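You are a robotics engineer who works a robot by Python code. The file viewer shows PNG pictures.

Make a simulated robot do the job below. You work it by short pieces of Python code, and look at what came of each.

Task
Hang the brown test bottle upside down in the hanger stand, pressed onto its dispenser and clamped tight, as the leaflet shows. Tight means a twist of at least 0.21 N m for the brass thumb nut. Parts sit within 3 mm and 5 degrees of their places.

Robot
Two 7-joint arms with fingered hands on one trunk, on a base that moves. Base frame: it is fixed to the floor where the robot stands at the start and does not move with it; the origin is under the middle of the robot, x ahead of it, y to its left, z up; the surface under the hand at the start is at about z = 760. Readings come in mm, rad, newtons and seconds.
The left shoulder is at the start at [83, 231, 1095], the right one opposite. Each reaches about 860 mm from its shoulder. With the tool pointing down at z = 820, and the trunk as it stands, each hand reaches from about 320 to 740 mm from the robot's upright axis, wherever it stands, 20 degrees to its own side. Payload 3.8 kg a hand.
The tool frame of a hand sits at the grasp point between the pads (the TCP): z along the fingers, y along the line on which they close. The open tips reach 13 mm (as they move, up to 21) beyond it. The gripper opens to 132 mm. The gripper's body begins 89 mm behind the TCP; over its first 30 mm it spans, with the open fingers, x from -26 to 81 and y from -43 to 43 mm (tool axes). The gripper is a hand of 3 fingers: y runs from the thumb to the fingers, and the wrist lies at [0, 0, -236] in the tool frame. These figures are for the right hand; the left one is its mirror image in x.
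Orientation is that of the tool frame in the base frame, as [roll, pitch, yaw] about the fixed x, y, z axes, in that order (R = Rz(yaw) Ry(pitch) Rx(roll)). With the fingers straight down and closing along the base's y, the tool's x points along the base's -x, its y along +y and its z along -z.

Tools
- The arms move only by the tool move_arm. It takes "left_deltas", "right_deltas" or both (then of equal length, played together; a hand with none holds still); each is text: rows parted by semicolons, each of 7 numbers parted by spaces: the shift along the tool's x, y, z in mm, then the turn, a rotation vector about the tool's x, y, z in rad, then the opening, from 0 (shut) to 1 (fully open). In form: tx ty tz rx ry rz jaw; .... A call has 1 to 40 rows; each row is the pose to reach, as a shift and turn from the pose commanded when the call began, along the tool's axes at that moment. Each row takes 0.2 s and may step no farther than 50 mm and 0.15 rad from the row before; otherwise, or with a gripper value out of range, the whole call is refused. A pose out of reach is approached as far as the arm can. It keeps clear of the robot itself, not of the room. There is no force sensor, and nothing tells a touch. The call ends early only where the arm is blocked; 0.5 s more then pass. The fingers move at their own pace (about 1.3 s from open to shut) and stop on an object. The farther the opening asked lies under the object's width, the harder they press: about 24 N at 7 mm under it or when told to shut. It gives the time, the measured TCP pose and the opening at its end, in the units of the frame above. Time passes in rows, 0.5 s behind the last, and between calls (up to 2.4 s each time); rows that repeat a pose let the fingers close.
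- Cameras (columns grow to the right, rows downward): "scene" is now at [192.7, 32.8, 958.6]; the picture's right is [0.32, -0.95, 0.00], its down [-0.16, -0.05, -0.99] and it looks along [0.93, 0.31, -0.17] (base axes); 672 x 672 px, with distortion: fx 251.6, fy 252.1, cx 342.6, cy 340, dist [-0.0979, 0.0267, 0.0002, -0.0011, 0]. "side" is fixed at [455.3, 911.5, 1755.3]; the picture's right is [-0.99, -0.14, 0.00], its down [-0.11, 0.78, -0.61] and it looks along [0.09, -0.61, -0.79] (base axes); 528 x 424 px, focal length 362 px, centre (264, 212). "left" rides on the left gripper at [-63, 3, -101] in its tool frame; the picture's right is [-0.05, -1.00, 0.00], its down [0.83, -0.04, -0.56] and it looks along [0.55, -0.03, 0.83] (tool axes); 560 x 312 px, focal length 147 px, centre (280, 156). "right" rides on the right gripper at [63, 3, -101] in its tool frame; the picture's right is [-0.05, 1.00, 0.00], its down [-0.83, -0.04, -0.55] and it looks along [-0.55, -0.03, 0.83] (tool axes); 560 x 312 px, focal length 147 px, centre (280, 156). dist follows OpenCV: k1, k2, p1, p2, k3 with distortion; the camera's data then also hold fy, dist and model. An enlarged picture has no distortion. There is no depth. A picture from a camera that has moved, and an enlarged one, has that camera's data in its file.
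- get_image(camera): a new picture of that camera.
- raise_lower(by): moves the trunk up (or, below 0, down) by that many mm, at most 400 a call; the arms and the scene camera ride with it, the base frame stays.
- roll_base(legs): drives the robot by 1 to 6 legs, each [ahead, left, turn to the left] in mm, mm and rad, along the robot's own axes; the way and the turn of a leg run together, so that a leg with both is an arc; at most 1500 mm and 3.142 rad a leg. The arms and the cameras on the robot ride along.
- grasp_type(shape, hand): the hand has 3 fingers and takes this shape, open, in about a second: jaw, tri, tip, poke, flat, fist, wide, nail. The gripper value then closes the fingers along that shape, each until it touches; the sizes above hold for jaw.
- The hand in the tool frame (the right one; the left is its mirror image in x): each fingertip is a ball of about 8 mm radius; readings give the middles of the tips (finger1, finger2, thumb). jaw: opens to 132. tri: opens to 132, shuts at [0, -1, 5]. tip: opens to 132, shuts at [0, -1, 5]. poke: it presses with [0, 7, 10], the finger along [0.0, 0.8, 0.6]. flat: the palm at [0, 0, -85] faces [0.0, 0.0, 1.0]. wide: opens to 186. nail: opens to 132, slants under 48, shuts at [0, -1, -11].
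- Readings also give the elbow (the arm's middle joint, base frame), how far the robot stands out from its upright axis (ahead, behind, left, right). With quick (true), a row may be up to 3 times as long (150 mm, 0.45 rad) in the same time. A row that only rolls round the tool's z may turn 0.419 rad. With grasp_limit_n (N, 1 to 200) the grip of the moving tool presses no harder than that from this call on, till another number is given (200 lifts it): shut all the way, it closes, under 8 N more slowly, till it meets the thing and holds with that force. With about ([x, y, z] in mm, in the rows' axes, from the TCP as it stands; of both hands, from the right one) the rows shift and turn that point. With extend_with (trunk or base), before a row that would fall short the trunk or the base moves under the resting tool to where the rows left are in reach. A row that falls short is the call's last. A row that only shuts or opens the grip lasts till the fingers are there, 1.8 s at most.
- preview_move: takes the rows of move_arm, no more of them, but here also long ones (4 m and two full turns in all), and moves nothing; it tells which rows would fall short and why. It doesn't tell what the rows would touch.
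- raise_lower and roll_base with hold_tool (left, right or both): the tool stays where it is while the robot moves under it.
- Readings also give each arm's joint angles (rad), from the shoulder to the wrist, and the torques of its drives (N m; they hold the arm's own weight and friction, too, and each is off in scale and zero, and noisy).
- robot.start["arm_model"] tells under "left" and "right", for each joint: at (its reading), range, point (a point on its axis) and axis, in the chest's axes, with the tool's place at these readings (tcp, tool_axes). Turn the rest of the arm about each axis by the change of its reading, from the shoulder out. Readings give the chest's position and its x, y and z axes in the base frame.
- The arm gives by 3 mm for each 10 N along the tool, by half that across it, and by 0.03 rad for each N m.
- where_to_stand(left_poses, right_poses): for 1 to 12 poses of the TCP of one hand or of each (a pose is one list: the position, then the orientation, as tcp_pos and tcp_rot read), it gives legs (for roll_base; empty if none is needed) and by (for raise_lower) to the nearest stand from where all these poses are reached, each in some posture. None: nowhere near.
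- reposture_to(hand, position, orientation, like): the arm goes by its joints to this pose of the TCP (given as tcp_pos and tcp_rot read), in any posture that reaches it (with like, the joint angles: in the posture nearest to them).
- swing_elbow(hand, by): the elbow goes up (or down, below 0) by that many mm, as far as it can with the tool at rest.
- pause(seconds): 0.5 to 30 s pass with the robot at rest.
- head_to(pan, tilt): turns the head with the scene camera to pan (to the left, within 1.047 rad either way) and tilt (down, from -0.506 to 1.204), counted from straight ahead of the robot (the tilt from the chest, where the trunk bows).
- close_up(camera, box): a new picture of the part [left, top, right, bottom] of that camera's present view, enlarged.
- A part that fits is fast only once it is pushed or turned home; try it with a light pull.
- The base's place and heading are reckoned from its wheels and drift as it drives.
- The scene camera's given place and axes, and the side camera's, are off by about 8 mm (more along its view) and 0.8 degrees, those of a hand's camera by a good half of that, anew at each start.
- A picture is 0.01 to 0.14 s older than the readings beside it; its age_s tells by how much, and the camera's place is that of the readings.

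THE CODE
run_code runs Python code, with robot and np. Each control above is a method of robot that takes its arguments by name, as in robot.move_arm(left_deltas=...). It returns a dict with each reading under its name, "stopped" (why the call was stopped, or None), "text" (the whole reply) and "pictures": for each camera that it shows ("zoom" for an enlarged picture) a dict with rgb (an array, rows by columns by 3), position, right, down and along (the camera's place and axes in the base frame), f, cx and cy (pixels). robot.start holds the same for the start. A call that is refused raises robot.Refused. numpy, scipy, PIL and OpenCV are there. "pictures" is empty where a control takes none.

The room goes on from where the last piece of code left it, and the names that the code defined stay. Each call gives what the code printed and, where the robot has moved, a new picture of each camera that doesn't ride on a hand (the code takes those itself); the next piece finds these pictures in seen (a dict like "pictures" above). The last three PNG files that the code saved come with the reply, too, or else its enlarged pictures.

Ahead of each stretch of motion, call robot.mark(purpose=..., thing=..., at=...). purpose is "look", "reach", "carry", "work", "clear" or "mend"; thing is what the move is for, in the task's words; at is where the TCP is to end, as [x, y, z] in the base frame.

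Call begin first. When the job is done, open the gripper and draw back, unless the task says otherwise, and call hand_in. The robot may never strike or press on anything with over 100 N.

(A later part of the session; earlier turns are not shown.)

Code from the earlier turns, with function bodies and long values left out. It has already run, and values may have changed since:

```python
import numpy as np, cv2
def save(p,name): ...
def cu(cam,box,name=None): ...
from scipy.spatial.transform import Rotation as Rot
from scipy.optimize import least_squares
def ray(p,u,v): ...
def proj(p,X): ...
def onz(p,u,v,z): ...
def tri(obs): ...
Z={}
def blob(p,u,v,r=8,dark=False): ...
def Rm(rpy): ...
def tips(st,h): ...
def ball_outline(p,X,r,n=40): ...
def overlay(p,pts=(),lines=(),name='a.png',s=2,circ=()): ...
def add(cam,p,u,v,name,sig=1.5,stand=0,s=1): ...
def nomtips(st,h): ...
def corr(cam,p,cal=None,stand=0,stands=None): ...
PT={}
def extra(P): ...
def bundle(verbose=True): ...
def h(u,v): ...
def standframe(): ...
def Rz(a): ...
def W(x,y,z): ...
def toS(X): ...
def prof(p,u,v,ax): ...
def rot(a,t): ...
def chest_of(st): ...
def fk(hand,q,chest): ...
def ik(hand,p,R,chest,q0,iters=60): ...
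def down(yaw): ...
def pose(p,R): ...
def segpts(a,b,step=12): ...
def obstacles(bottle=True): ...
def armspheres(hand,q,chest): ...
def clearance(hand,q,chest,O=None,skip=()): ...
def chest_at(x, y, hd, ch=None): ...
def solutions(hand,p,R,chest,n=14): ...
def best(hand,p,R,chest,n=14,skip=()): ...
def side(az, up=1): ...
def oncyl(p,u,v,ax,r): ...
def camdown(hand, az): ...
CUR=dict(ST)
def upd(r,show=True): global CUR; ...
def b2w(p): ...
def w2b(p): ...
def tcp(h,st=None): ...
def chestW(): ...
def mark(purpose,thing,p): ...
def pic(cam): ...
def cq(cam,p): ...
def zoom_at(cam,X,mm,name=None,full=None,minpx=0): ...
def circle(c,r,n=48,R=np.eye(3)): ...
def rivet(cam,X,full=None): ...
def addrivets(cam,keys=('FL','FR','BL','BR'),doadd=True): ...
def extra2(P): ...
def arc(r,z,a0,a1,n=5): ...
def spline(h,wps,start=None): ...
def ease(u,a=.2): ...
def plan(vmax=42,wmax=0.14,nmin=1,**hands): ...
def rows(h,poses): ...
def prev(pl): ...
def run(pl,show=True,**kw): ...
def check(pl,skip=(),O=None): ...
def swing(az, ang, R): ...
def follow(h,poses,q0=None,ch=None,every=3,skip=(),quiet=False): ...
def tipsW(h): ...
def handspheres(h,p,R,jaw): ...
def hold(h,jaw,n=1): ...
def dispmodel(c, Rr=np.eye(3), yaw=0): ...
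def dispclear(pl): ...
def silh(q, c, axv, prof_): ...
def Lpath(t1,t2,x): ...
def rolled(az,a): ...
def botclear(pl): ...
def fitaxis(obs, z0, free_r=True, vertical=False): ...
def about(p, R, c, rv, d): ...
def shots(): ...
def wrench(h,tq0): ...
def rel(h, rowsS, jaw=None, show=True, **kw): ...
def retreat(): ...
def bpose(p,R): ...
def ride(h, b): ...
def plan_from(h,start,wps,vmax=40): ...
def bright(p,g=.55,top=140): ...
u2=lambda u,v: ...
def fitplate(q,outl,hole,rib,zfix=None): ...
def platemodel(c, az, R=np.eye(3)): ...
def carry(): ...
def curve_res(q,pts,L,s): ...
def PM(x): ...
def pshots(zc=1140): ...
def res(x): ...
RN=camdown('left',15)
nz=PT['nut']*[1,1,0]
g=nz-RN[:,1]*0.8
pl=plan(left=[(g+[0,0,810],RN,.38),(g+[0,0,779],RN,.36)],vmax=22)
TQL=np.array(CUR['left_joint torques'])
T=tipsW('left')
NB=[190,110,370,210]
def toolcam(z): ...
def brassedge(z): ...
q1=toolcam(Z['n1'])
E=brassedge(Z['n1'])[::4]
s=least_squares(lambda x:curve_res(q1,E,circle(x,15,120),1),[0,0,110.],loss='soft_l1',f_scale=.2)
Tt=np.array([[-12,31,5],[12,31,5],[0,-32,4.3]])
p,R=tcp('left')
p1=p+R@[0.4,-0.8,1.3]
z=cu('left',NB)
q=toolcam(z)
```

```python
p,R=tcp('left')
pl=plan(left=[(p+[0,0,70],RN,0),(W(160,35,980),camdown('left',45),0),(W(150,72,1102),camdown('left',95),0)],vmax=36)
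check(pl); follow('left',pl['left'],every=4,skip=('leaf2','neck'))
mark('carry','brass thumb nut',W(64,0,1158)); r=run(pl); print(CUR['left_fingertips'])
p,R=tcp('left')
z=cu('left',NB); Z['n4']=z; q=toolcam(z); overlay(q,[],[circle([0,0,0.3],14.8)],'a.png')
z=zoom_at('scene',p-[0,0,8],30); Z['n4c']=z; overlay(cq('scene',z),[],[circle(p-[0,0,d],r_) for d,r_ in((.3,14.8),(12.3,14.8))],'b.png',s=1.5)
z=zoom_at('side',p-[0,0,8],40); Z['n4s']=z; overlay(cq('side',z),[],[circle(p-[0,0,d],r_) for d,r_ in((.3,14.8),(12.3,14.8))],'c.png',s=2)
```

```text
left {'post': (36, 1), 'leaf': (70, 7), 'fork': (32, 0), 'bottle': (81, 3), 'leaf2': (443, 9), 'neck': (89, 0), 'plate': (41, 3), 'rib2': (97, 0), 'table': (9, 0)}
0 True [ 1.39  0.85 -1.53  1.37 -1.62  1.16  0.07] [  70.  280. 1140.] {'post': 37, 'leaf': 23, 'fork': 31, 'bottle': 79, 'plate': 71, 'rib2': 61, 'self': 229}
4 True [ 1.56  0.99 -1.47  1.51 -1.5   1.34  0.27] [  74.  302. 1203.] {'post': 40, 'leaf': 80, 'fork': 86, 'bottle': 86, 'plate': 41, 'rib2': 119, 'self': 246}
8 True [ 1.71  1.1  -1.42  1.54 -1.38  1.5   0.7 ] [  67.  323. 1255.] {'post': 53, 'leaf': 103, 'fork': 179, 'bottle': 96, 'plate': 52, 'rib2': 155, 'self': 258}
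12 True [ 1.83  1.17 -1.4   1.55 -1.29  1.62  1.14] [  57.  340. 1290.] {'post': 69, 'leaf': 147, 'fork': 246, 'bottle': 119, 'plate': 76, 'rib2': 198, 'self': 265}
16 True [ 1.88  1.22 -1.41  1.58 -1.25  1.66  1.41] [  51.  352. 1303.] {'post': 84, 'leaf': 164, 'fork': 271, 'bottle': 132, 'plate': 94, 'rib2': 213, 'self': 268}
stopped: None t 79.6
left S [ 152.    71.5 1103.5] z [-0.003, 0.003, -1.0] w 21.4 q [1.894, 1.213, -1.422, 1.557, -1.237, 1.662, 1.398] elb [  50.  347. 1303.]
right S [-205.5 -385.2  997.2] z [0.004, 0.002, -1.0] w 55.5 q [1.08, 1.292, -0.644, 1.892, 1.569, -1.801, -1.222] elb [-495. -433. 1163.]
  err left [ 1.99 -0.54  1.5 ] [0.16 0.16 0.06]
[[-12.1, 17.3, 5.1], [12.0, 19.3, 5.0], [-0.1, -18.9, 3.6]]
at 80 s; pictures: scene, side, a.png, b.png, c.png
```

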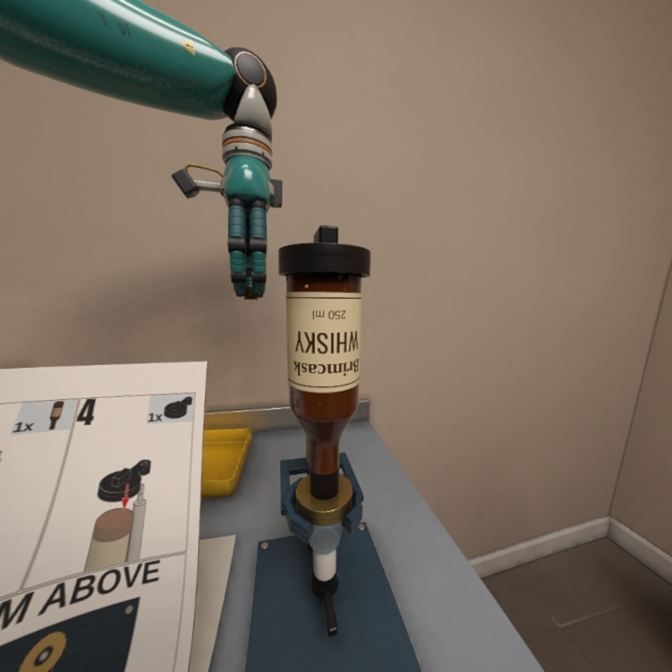

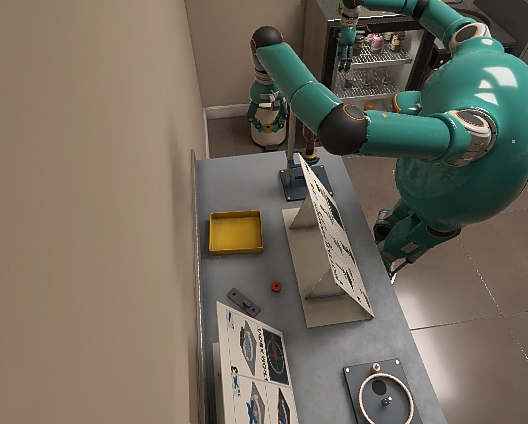

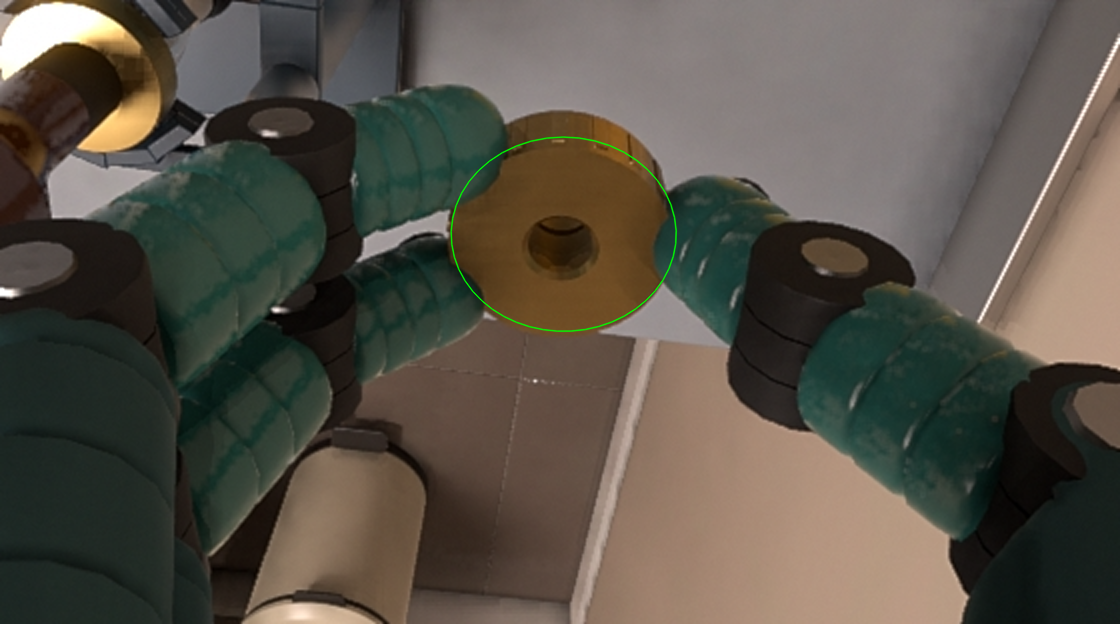

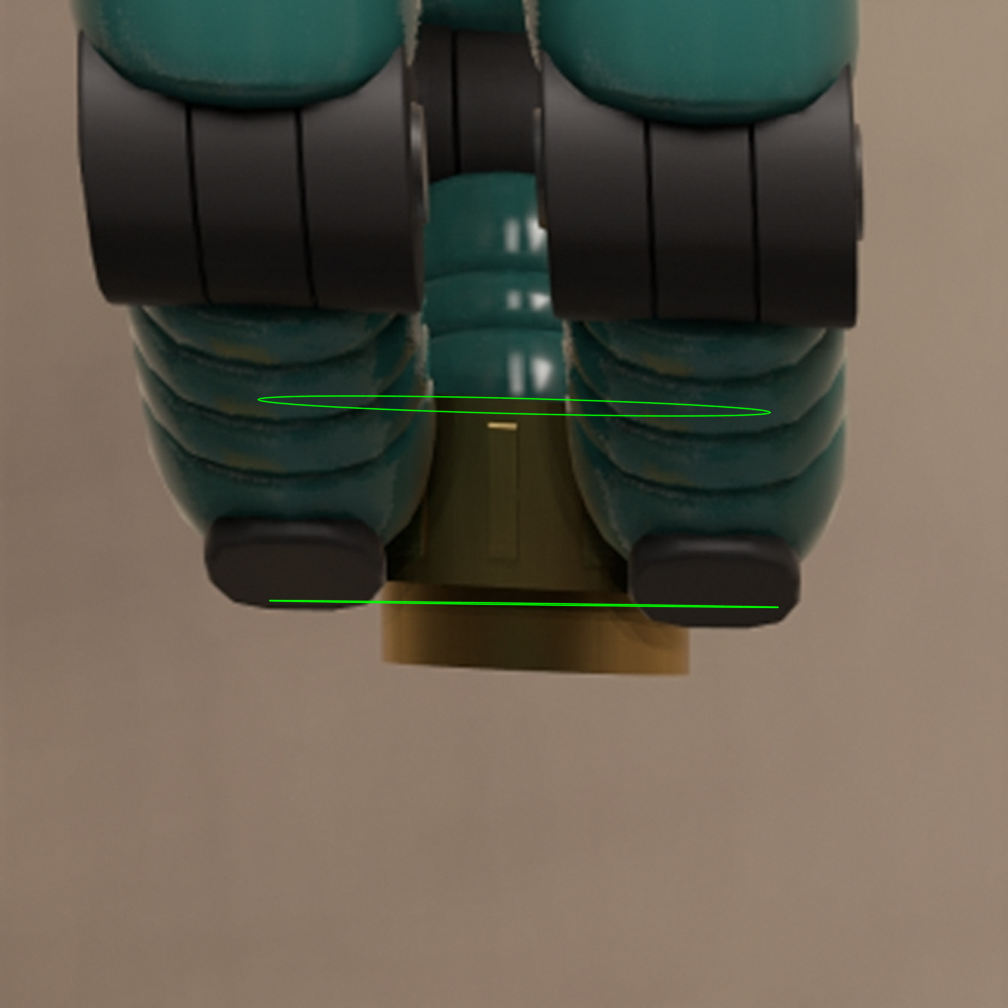

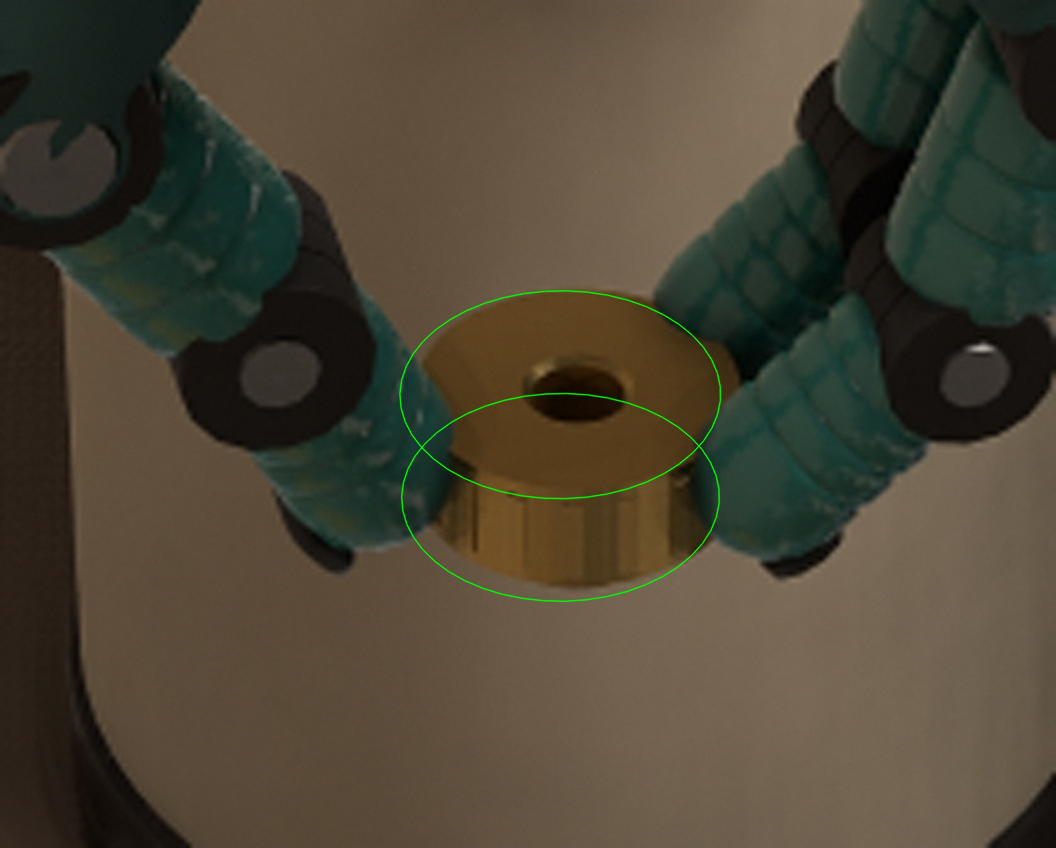

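```python
NB_T=np.array([0.0,1.2,16.3])   # middle of the nut's bottom face in the tool frame
TILT=Rot.from_rotvec([0,np.radians(2.0),0]).as_matrix()
def nutpose(az,zb,xy=(64,0),tilt=TILT):
    R=camdown('left',az)@tilt; return W(xy[0],xy[1],zb)-R@NB_T,R
pn,Rn=nutpose(155,1148)
pl=plan(left=[(W(130,50,1165),camdown('left',122),0),(W(78,10,1180),camdown('left',149),0),(pn,Rn,0)],vmax=24)
check(pl); follow('left',pl['left'],every=4,skip=('leaf2','neck')); r=prev(pl)
def nshots(zc=1140):
    Z['ns']=zoom_at('side',W(64,0,zc),36); overlay(bright(cq('side',Z['ns']),.7,200),[PT['stud']],[],'a.png')
    Z['nl']=cu('left',[200,90,380,190]); overlay(bright(cq('left',Z['nl']),.7,220),[],[],'b.png')
    Z['nc']=zoom_at('scene',W(64,0,1155),45); overlay(bright(cq('scene',Z['nc']),.7,220),[PT['stud']],[],'c.png',s=1.5)
if 'every row' in r['text']:
    r=run(pl); TQL=np.array(CUR['left_joint torques']); print(TQL); nshots()
```

```text
left {'post': (7, 9), 'leaf': (102, 0), 'fork': (198, 0), 'bottle': (42, 9), 'leaf2': (457, 0), 'neck': (139, 9), 'plate': (23, 9), 'rib2': (150, 0), 'table': (334, 0)}
0 True [ 1.9   1.21 -1.42  1.55 -1.23  1.67  1.43] [  50.  348. 1308.] {'post': 89, 'leaf': 172, 'fork': 278, 'bottle': 137, 'plate': 99, 'rib2': 221, 'self': 268}
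4 True [ 2.04  1.15 -1.44  1.49 -1.15  1.75  1.98] [  40.  325. 1339.] {'post': 110, 'leaf': 223, 'fork': 329, 'bottle': 155, 'plate': 126, 'rib2': 274, 'self': 263}
8 True [ 2.13  1.07 -1.48  1.61 -1.09  1.68  2.65] [  31.  300. 1359.] {'post': 94, 'leaf': 232, 'fork': 330, 'bottle': 125, 'plate': 105, 'rib2': 285, 'self': 257}
9 True [ 2.13  1.07 -1.48  1.64 -1.1   1.65  2.71] [  32.  300. 1358.] {'post': 87, 'leaf': 227, 'fork': 324, 'bottle': 117, 'plate': 97, 'rib2': 280, 'self': 256}
10 rows: every row is in reach
left 
stopped: None t 82.0
left S [  62.6    2.  1163.3] z [0.027, -0.015, -1.0] w 21.4 q [2.131, 1.075, -1.487, 1.637, -1.101, 1.649, 2.704] elb [  30.  300. 1357.]
right S [-205.4 -385.1  997.3] z [0.004, 0.002, -1.0] w 55.5 q [1.08, 1.29, -0.644, 1.892, 1.569, -1.801, -1.222] elb [-495. -433. 1163.]
  err left [-1.38  0.68 -0.99] [-0.04  0.27  0.16]
[13.96  2.23  6.1  -2.59  0.07  0.05  0.  ]
at 82 s; pictures: scene, side, a.png, b.png, c.png
```

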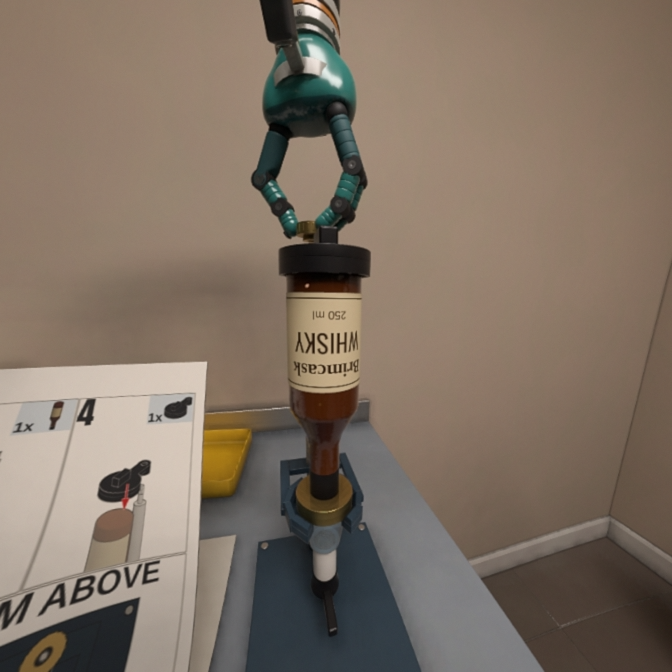

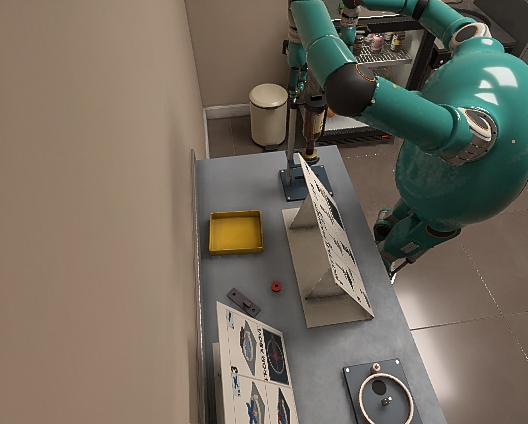

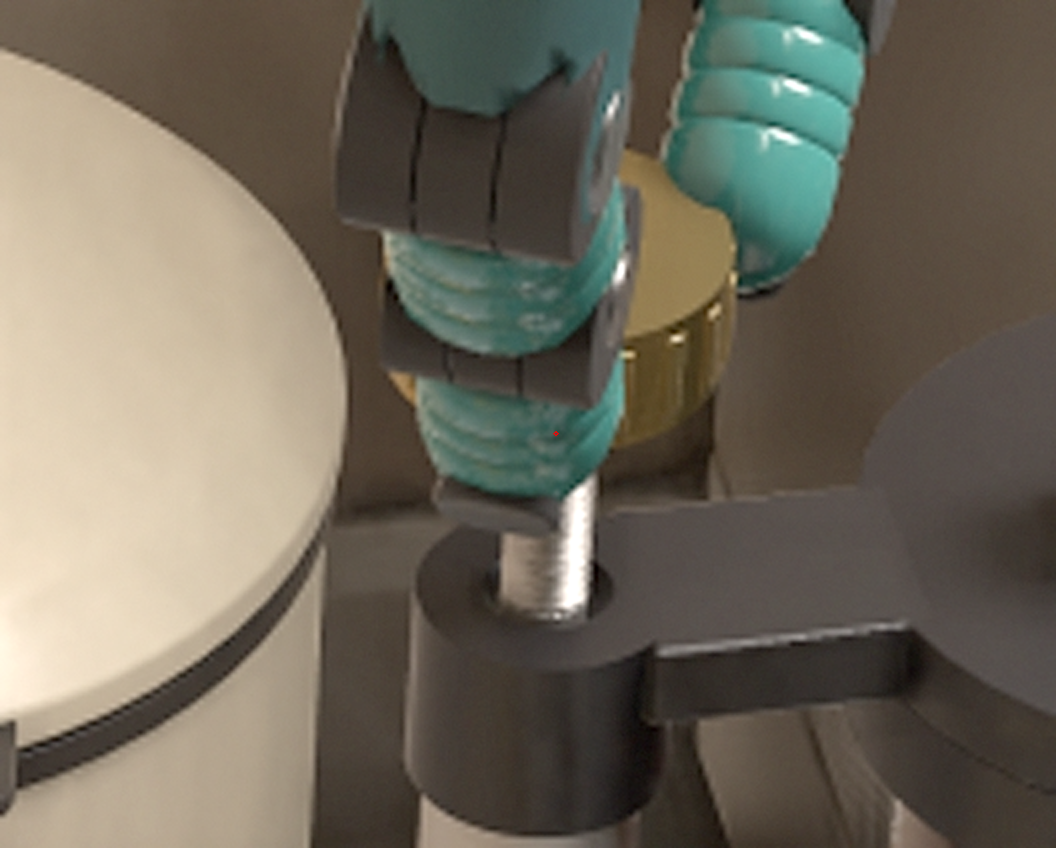

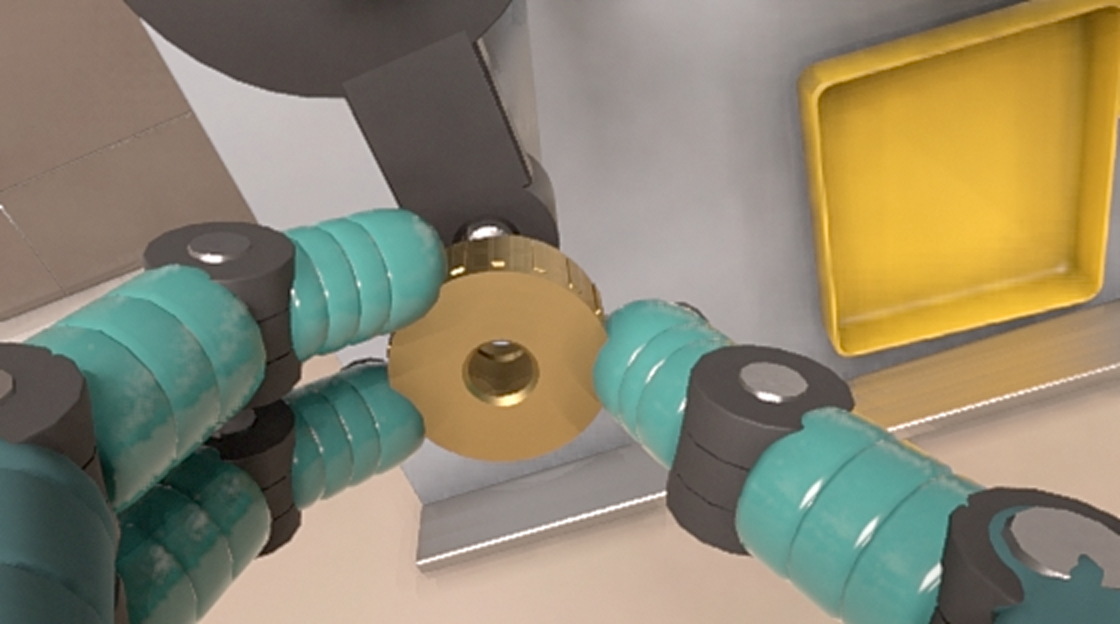

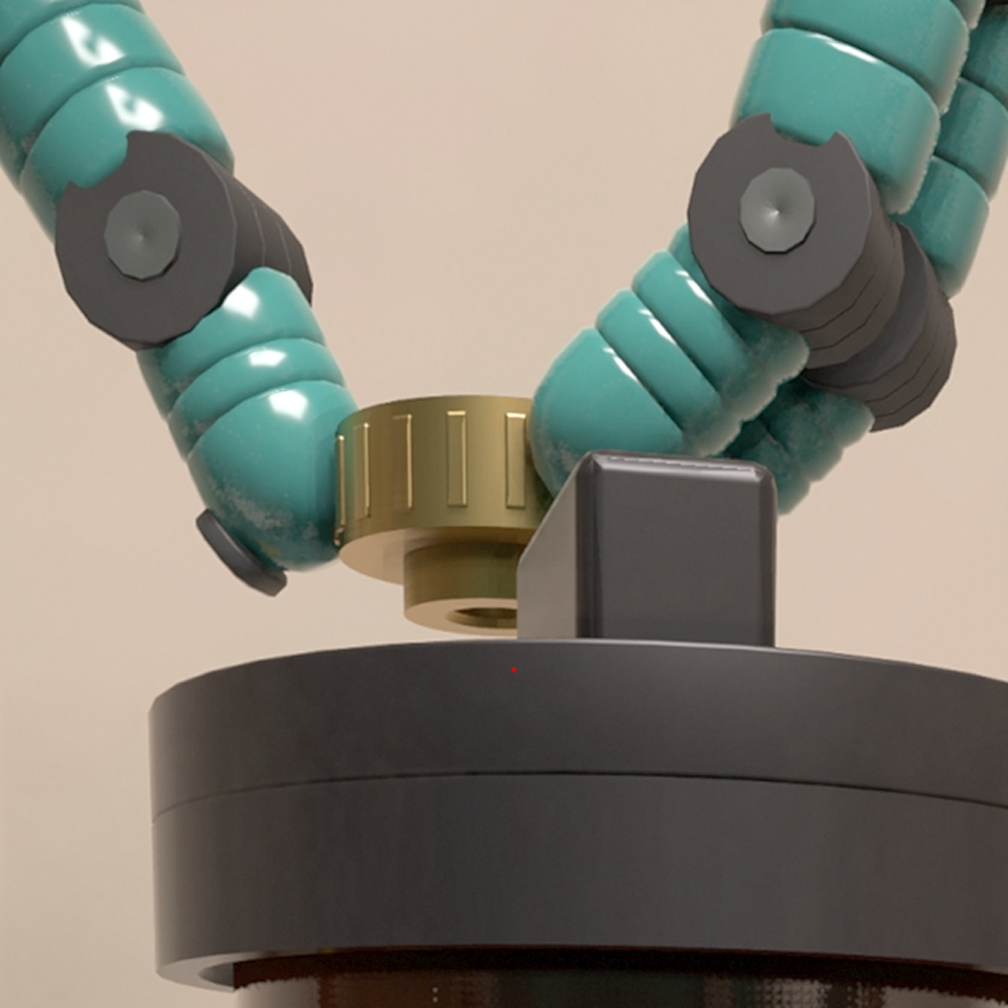

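```python
qs=cq('scene',Z['nc']); qd=cq('side',Z['ns']); ql=cq('left',Z['nl'])
def res(x):
    Q,f=PM(x); cc=lambda c,r:circle(c,r,200,Q)
    r=[curve_res(qs,[(405,615),(450,601),(500,598),(450,630),(505,634)],cc(f(0,0,0),x[6]),1.5),curve_res(qs,[(446,616),(490,608),(495,625)],cc(f(0,0,0),x[7]),1.5),
       curve_res(qs,[(338,550),(400,529),(480,526),(400,583)],cc(f(0,0,5),14.9),1.5),curve_res(qs,[(360,407),(420,396),(500,396)],cc(f(0,0,16),14.9),1.5),
       curve_res(qd,[(737,245),(640,336),(700,303),(630,152)],cc(f(0,0,16),14.9),2),curve_res(qd,[(732,345),(640,440),(700,405),(400,388)],cc(f(0,0,5),14.9),2)]
    return np.concatenate(r)
s=least_squares(res,[64,1,1148,0,0,0,9,5]); x=s.x; print(x,s.fun.round(1))
print('side stud',[prof(qd,*u2(u,v),W(64,0,0)) for u,v in((501,560),(594,560))])
print('left: nut top',toS(onz(ql,*u2(501,371),x[2]+16)),'stud foot',toS(onz(ql,*u2(489,247),1125.4)))
overlay(bright(ql,.7,220),[],[circle(W(64,0,1125.4),5.8),circle(W(64,0,1125.4),12),circle(W(x[0],x[1],x[2]+16),14.9)],'b.png')
```

```text
[  64.94    1.63 1146.92    0.03   -0.97  -19.75    8.55    4.64] [-0.   0.1 -0.1  0.1  0.1 -0.   0.   0.2  0.1  0.1  0.1  0.1  0.   0.1  0.1  0.   0.2 -0.3 -0.2  0.6 -0.  -0.2  0.3]
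side stud [(4.2, 1128.8), (-4.1, 1129.2)]
left: nut top [  65.41    1.68 1162.92] stud foot [  64.64   -0.44 1125.4 ]
at 82 s; pictures: b.png
```

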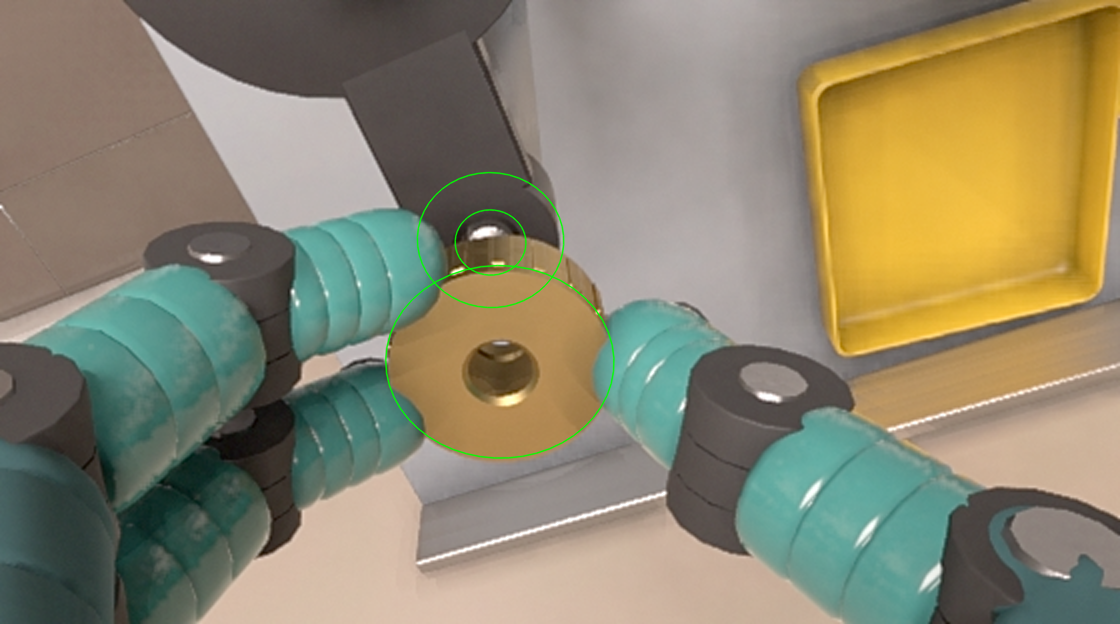

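```python
r=rel('left',[[-.8,-1.85,-z] for z in (1,3,5)]); print(wrench('left',TQL)); nshots()
qs=cq('scene',Z['nc']); qd=cq('side',Z['ns']); ql=cq('left',Z['nl'])
def nutmodel(zb,xy=(64,-.1)): return [circle(W(*xy,zb),8.6,64),circle(W(*xy,zb+5),14.9,64),circle(W(*xy,zb+16),14.9,64)]
overlay(bright(qd,.7,200),[],nutmodel(1142),'a.png'); overlay(bright(qs,.7,220),[],nutmodel(1142),'c.png',s=1.5)
```

```text
stopped: None t 83.1
left S [  61.9    0.  1158.4] z [0.027, -0.015, -1.0] w 21.4 q [2.126, 1.07, -1.489, 1.644, -1.105, 1.639, 2.71] elb [  33.  300. 1355.]
right S [-205.5 -385.3  997.2] z [0.004, 0.002, -1.0] w 55.5 q [1.08, 1.29, -0.644, 1.892, 1.569, -1.801, -1.222] elb [-495. -433. 1163.]
  err left [ 0.09 -0.13  0.1 ] [ 0.    0.   -0.06]
(array([-0.1,  0.4,  0. ]), array([-0.23,  1.12,  0.41,  0.36, -0.02, -0.13,  0.02]))
at 83 s; pictures: scene, side, b.png, a.png, c.png
```

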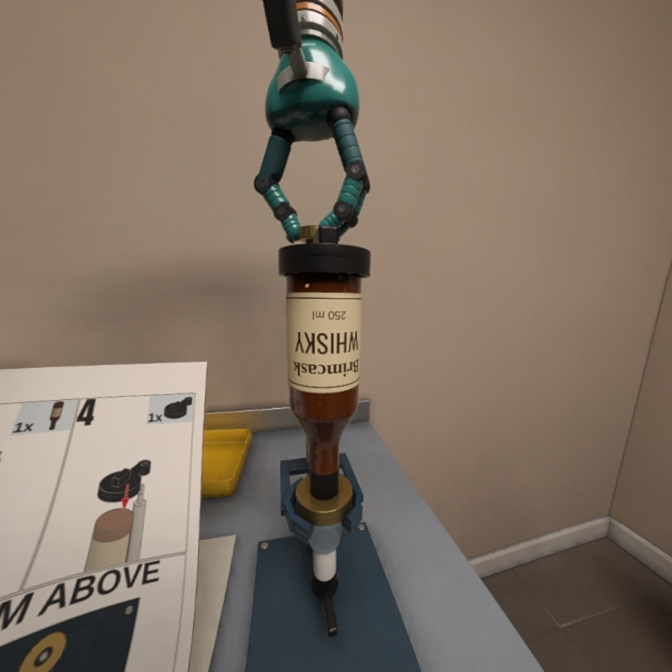

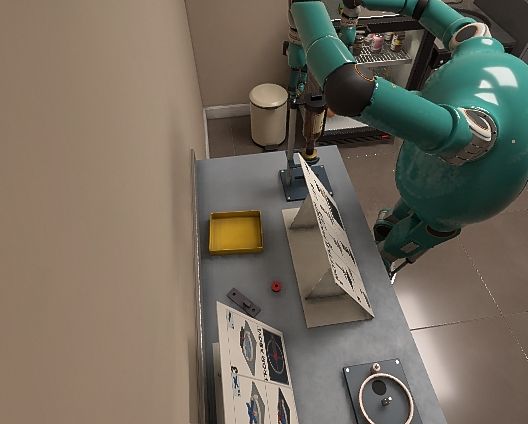

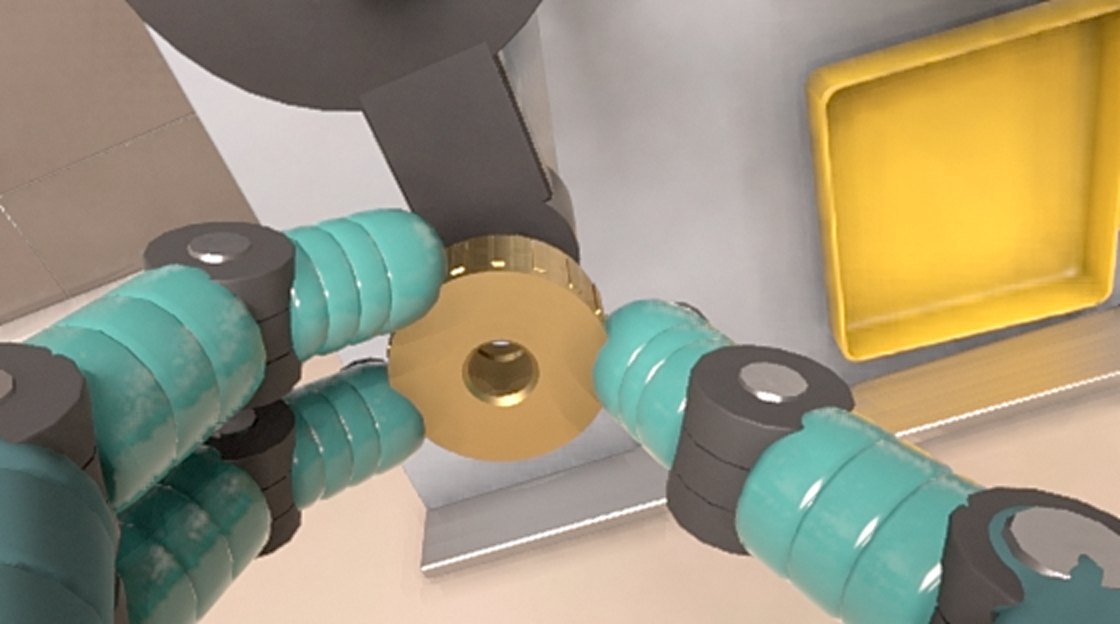

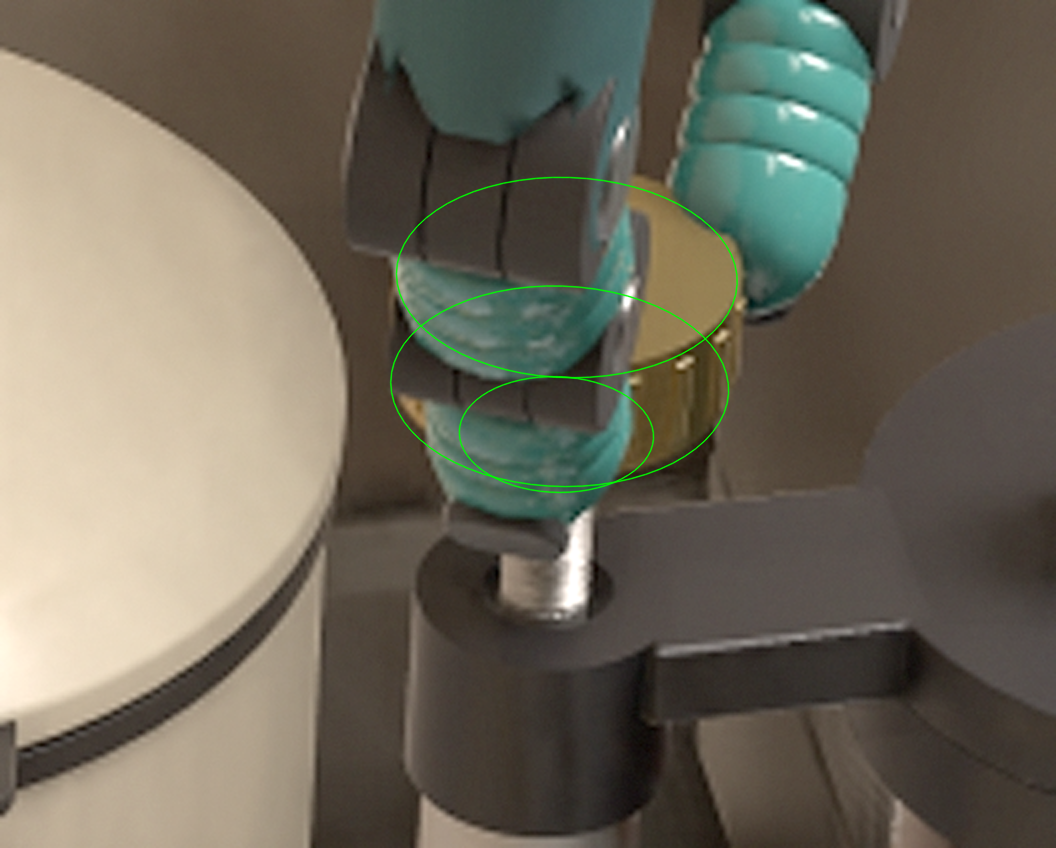

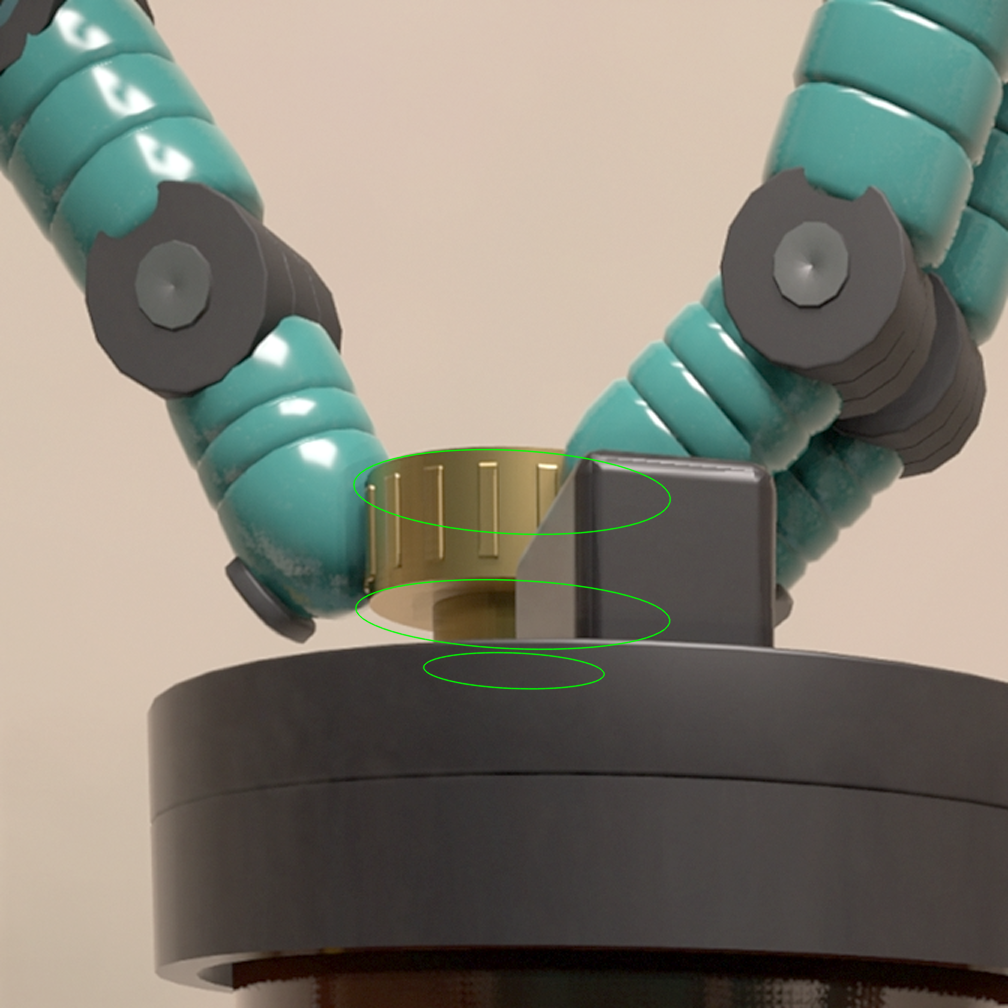

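```python
r=rel('left',[[.3,.7,-z] for z in (0.3,1.6,3)]); print(wrench('left',TQL)); nshots()
qs=cq('scene',Z['nc']); qd=cq('side',Z['ns'])
overlay(bright(qd,.7,200),[],nutmodel(1139),'a.png'); overlay(bright(qs,.7,220),[],nutmodel(1139),'c.png',s=1.5)
```

```text
stopped: None t 84.1
left S [  62.5    1.  1155.8] z [0.027, -0.015, -1.0] w 21.4 q [2.121, 1.073, -1.491, 1.649, -1.108, 1.634, 2.71] elb [  34.  301. 1355.]
right S [-205.5 -385.2  997.3] z [0.004, 0.002, -1.0] w 55.5 q [1.08, 1.29, -0.644, 1.892, 1.569, -1.801, -1.222] elb [-495. -433. 1163.]
  err left [0.31 0.26 0.4 ] [0. 0. 0.]
(array([-0.4,  0.5,  1.2]), array([-0.82,  0.6 ,  0.09,  0.27, -0.09, -0.13,  0.  ]))
at 84 s; pictures: scene, side, b.png, a.png, c.png
```

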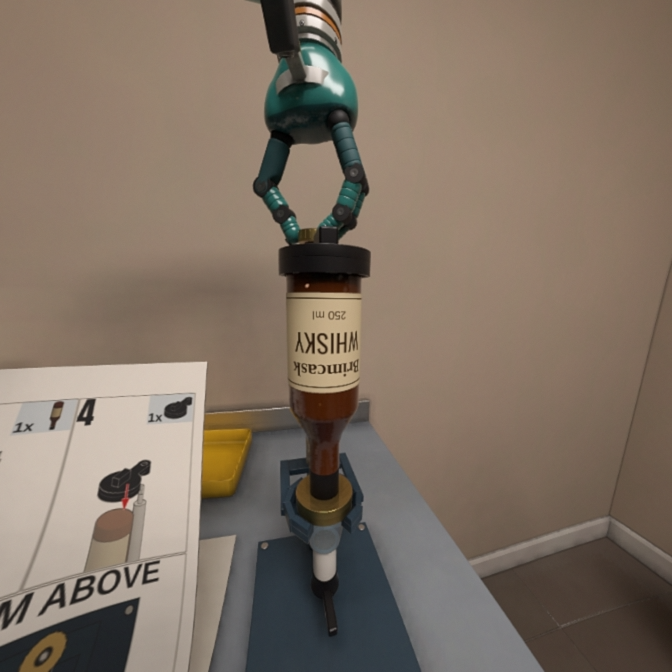

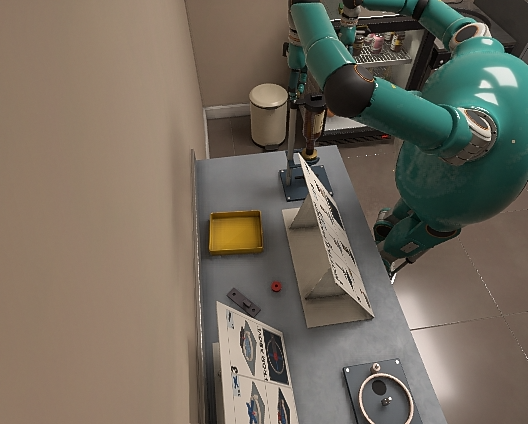

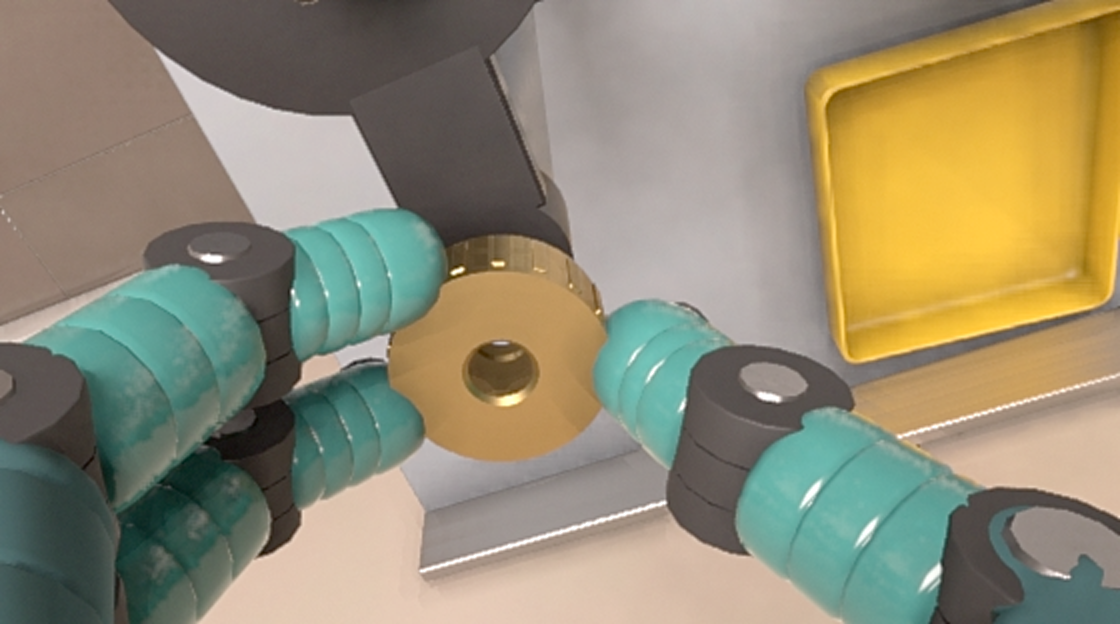

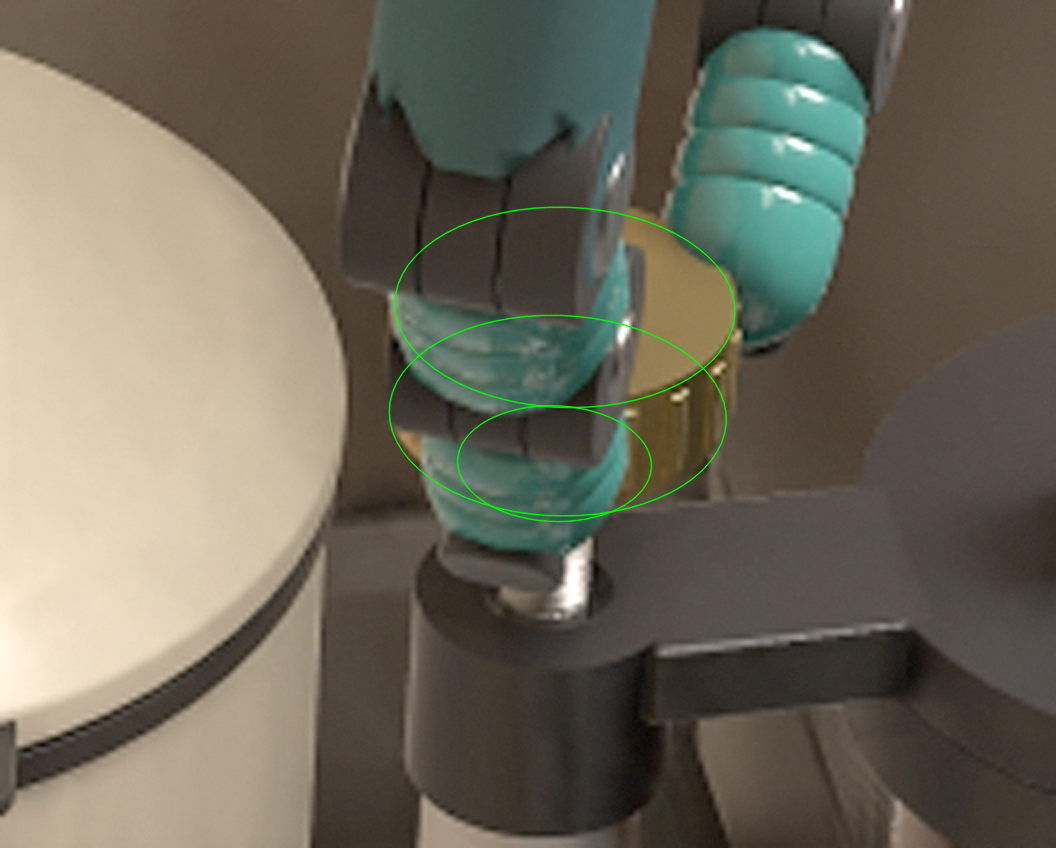

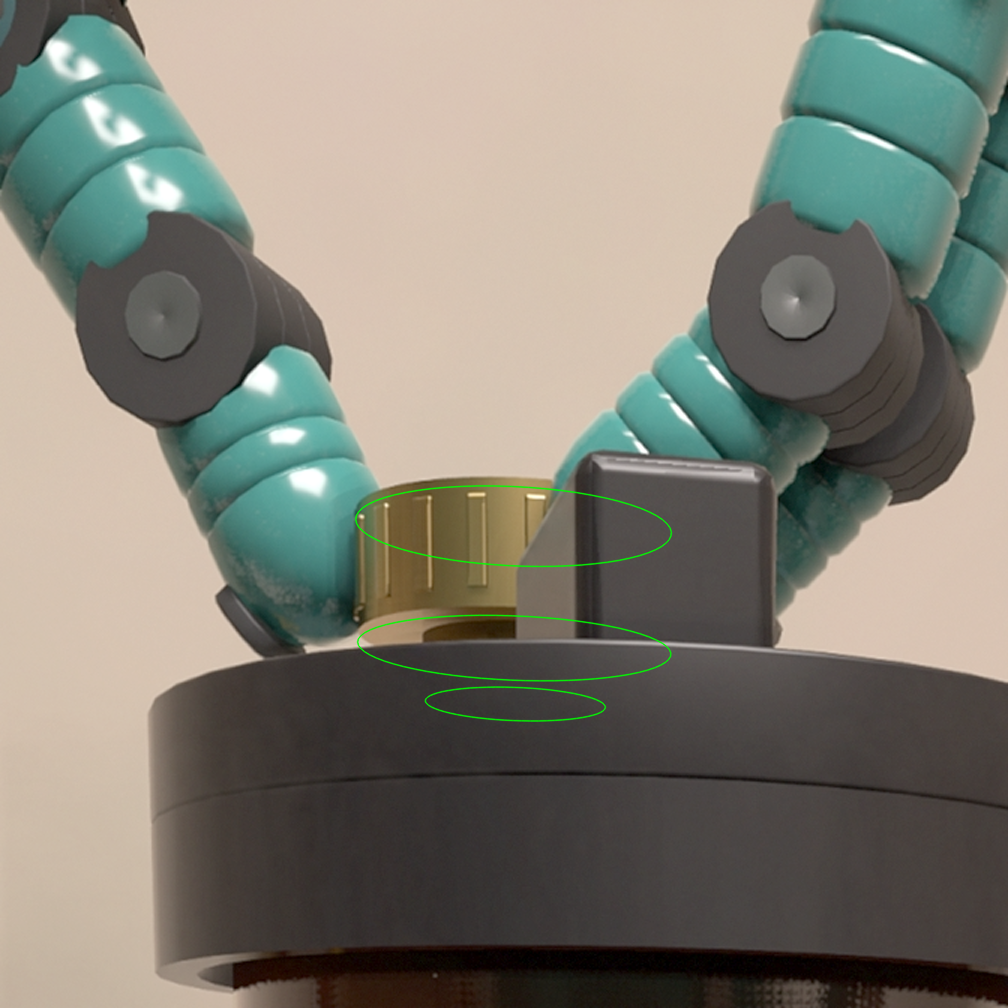

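```python
def nutz(show=None):
    z=zoom_at('side',W(64,0,1138),36); return z
tot=0
for i in range(5):
    r=rel('left',[[0,0,-1.1],[0,0,-2.2]],show=False); tot+=2.2; F,dt=wrench('left',TQL); print(tot,toS(tcp('left')[0]),F,dt)
    if F[2]>2.8: break
nshots(); qs=cq('scene',Z['nc']); qd=cq('side',Z['ns']); zb=1139.6-tot
overlay(bright(qd,.7,200),[],nutmodel(zb),'a.png'); overlay(bright(qs,.7,220),[],nutmodel(zb),'c.png',s=1.5); print(zb)
```

```text
2.2 [  63.28    0.44 1151.9 ] [-0.3  0.2  0.7] [-0.66  1.13  0.16  0.35 -0.06 -0.07  0.01]
4.4 [  63.4     0.83 1150.4 ] [-0.2  0.3  0.7] [-0.58  0.98  0.2   0.33 -0.05 -0.1   0.  ]
6.6000000000000005 [  62.94    0.03 1149.1 ] [-0.3  0.3  0.5] [-0.56  1.11  0.17  0.29 -0.05 -0.09  0.  ]
8.8 [  63.18    0.47 1146.5 ] [-0.6  0.8  1.1] [-0.79  1.03  0.27  0.42 -0.13 -0.22  0.03]
11.0 [  62.09    1.02 1145.8 ] [0.1 0.6 5.1] [-2.52  0.14 -0.98  0.86  0.07 -0.15 -0.02]
1128.6
at 87 s; pictures: scene, side, b.png, a.png, c.png
```

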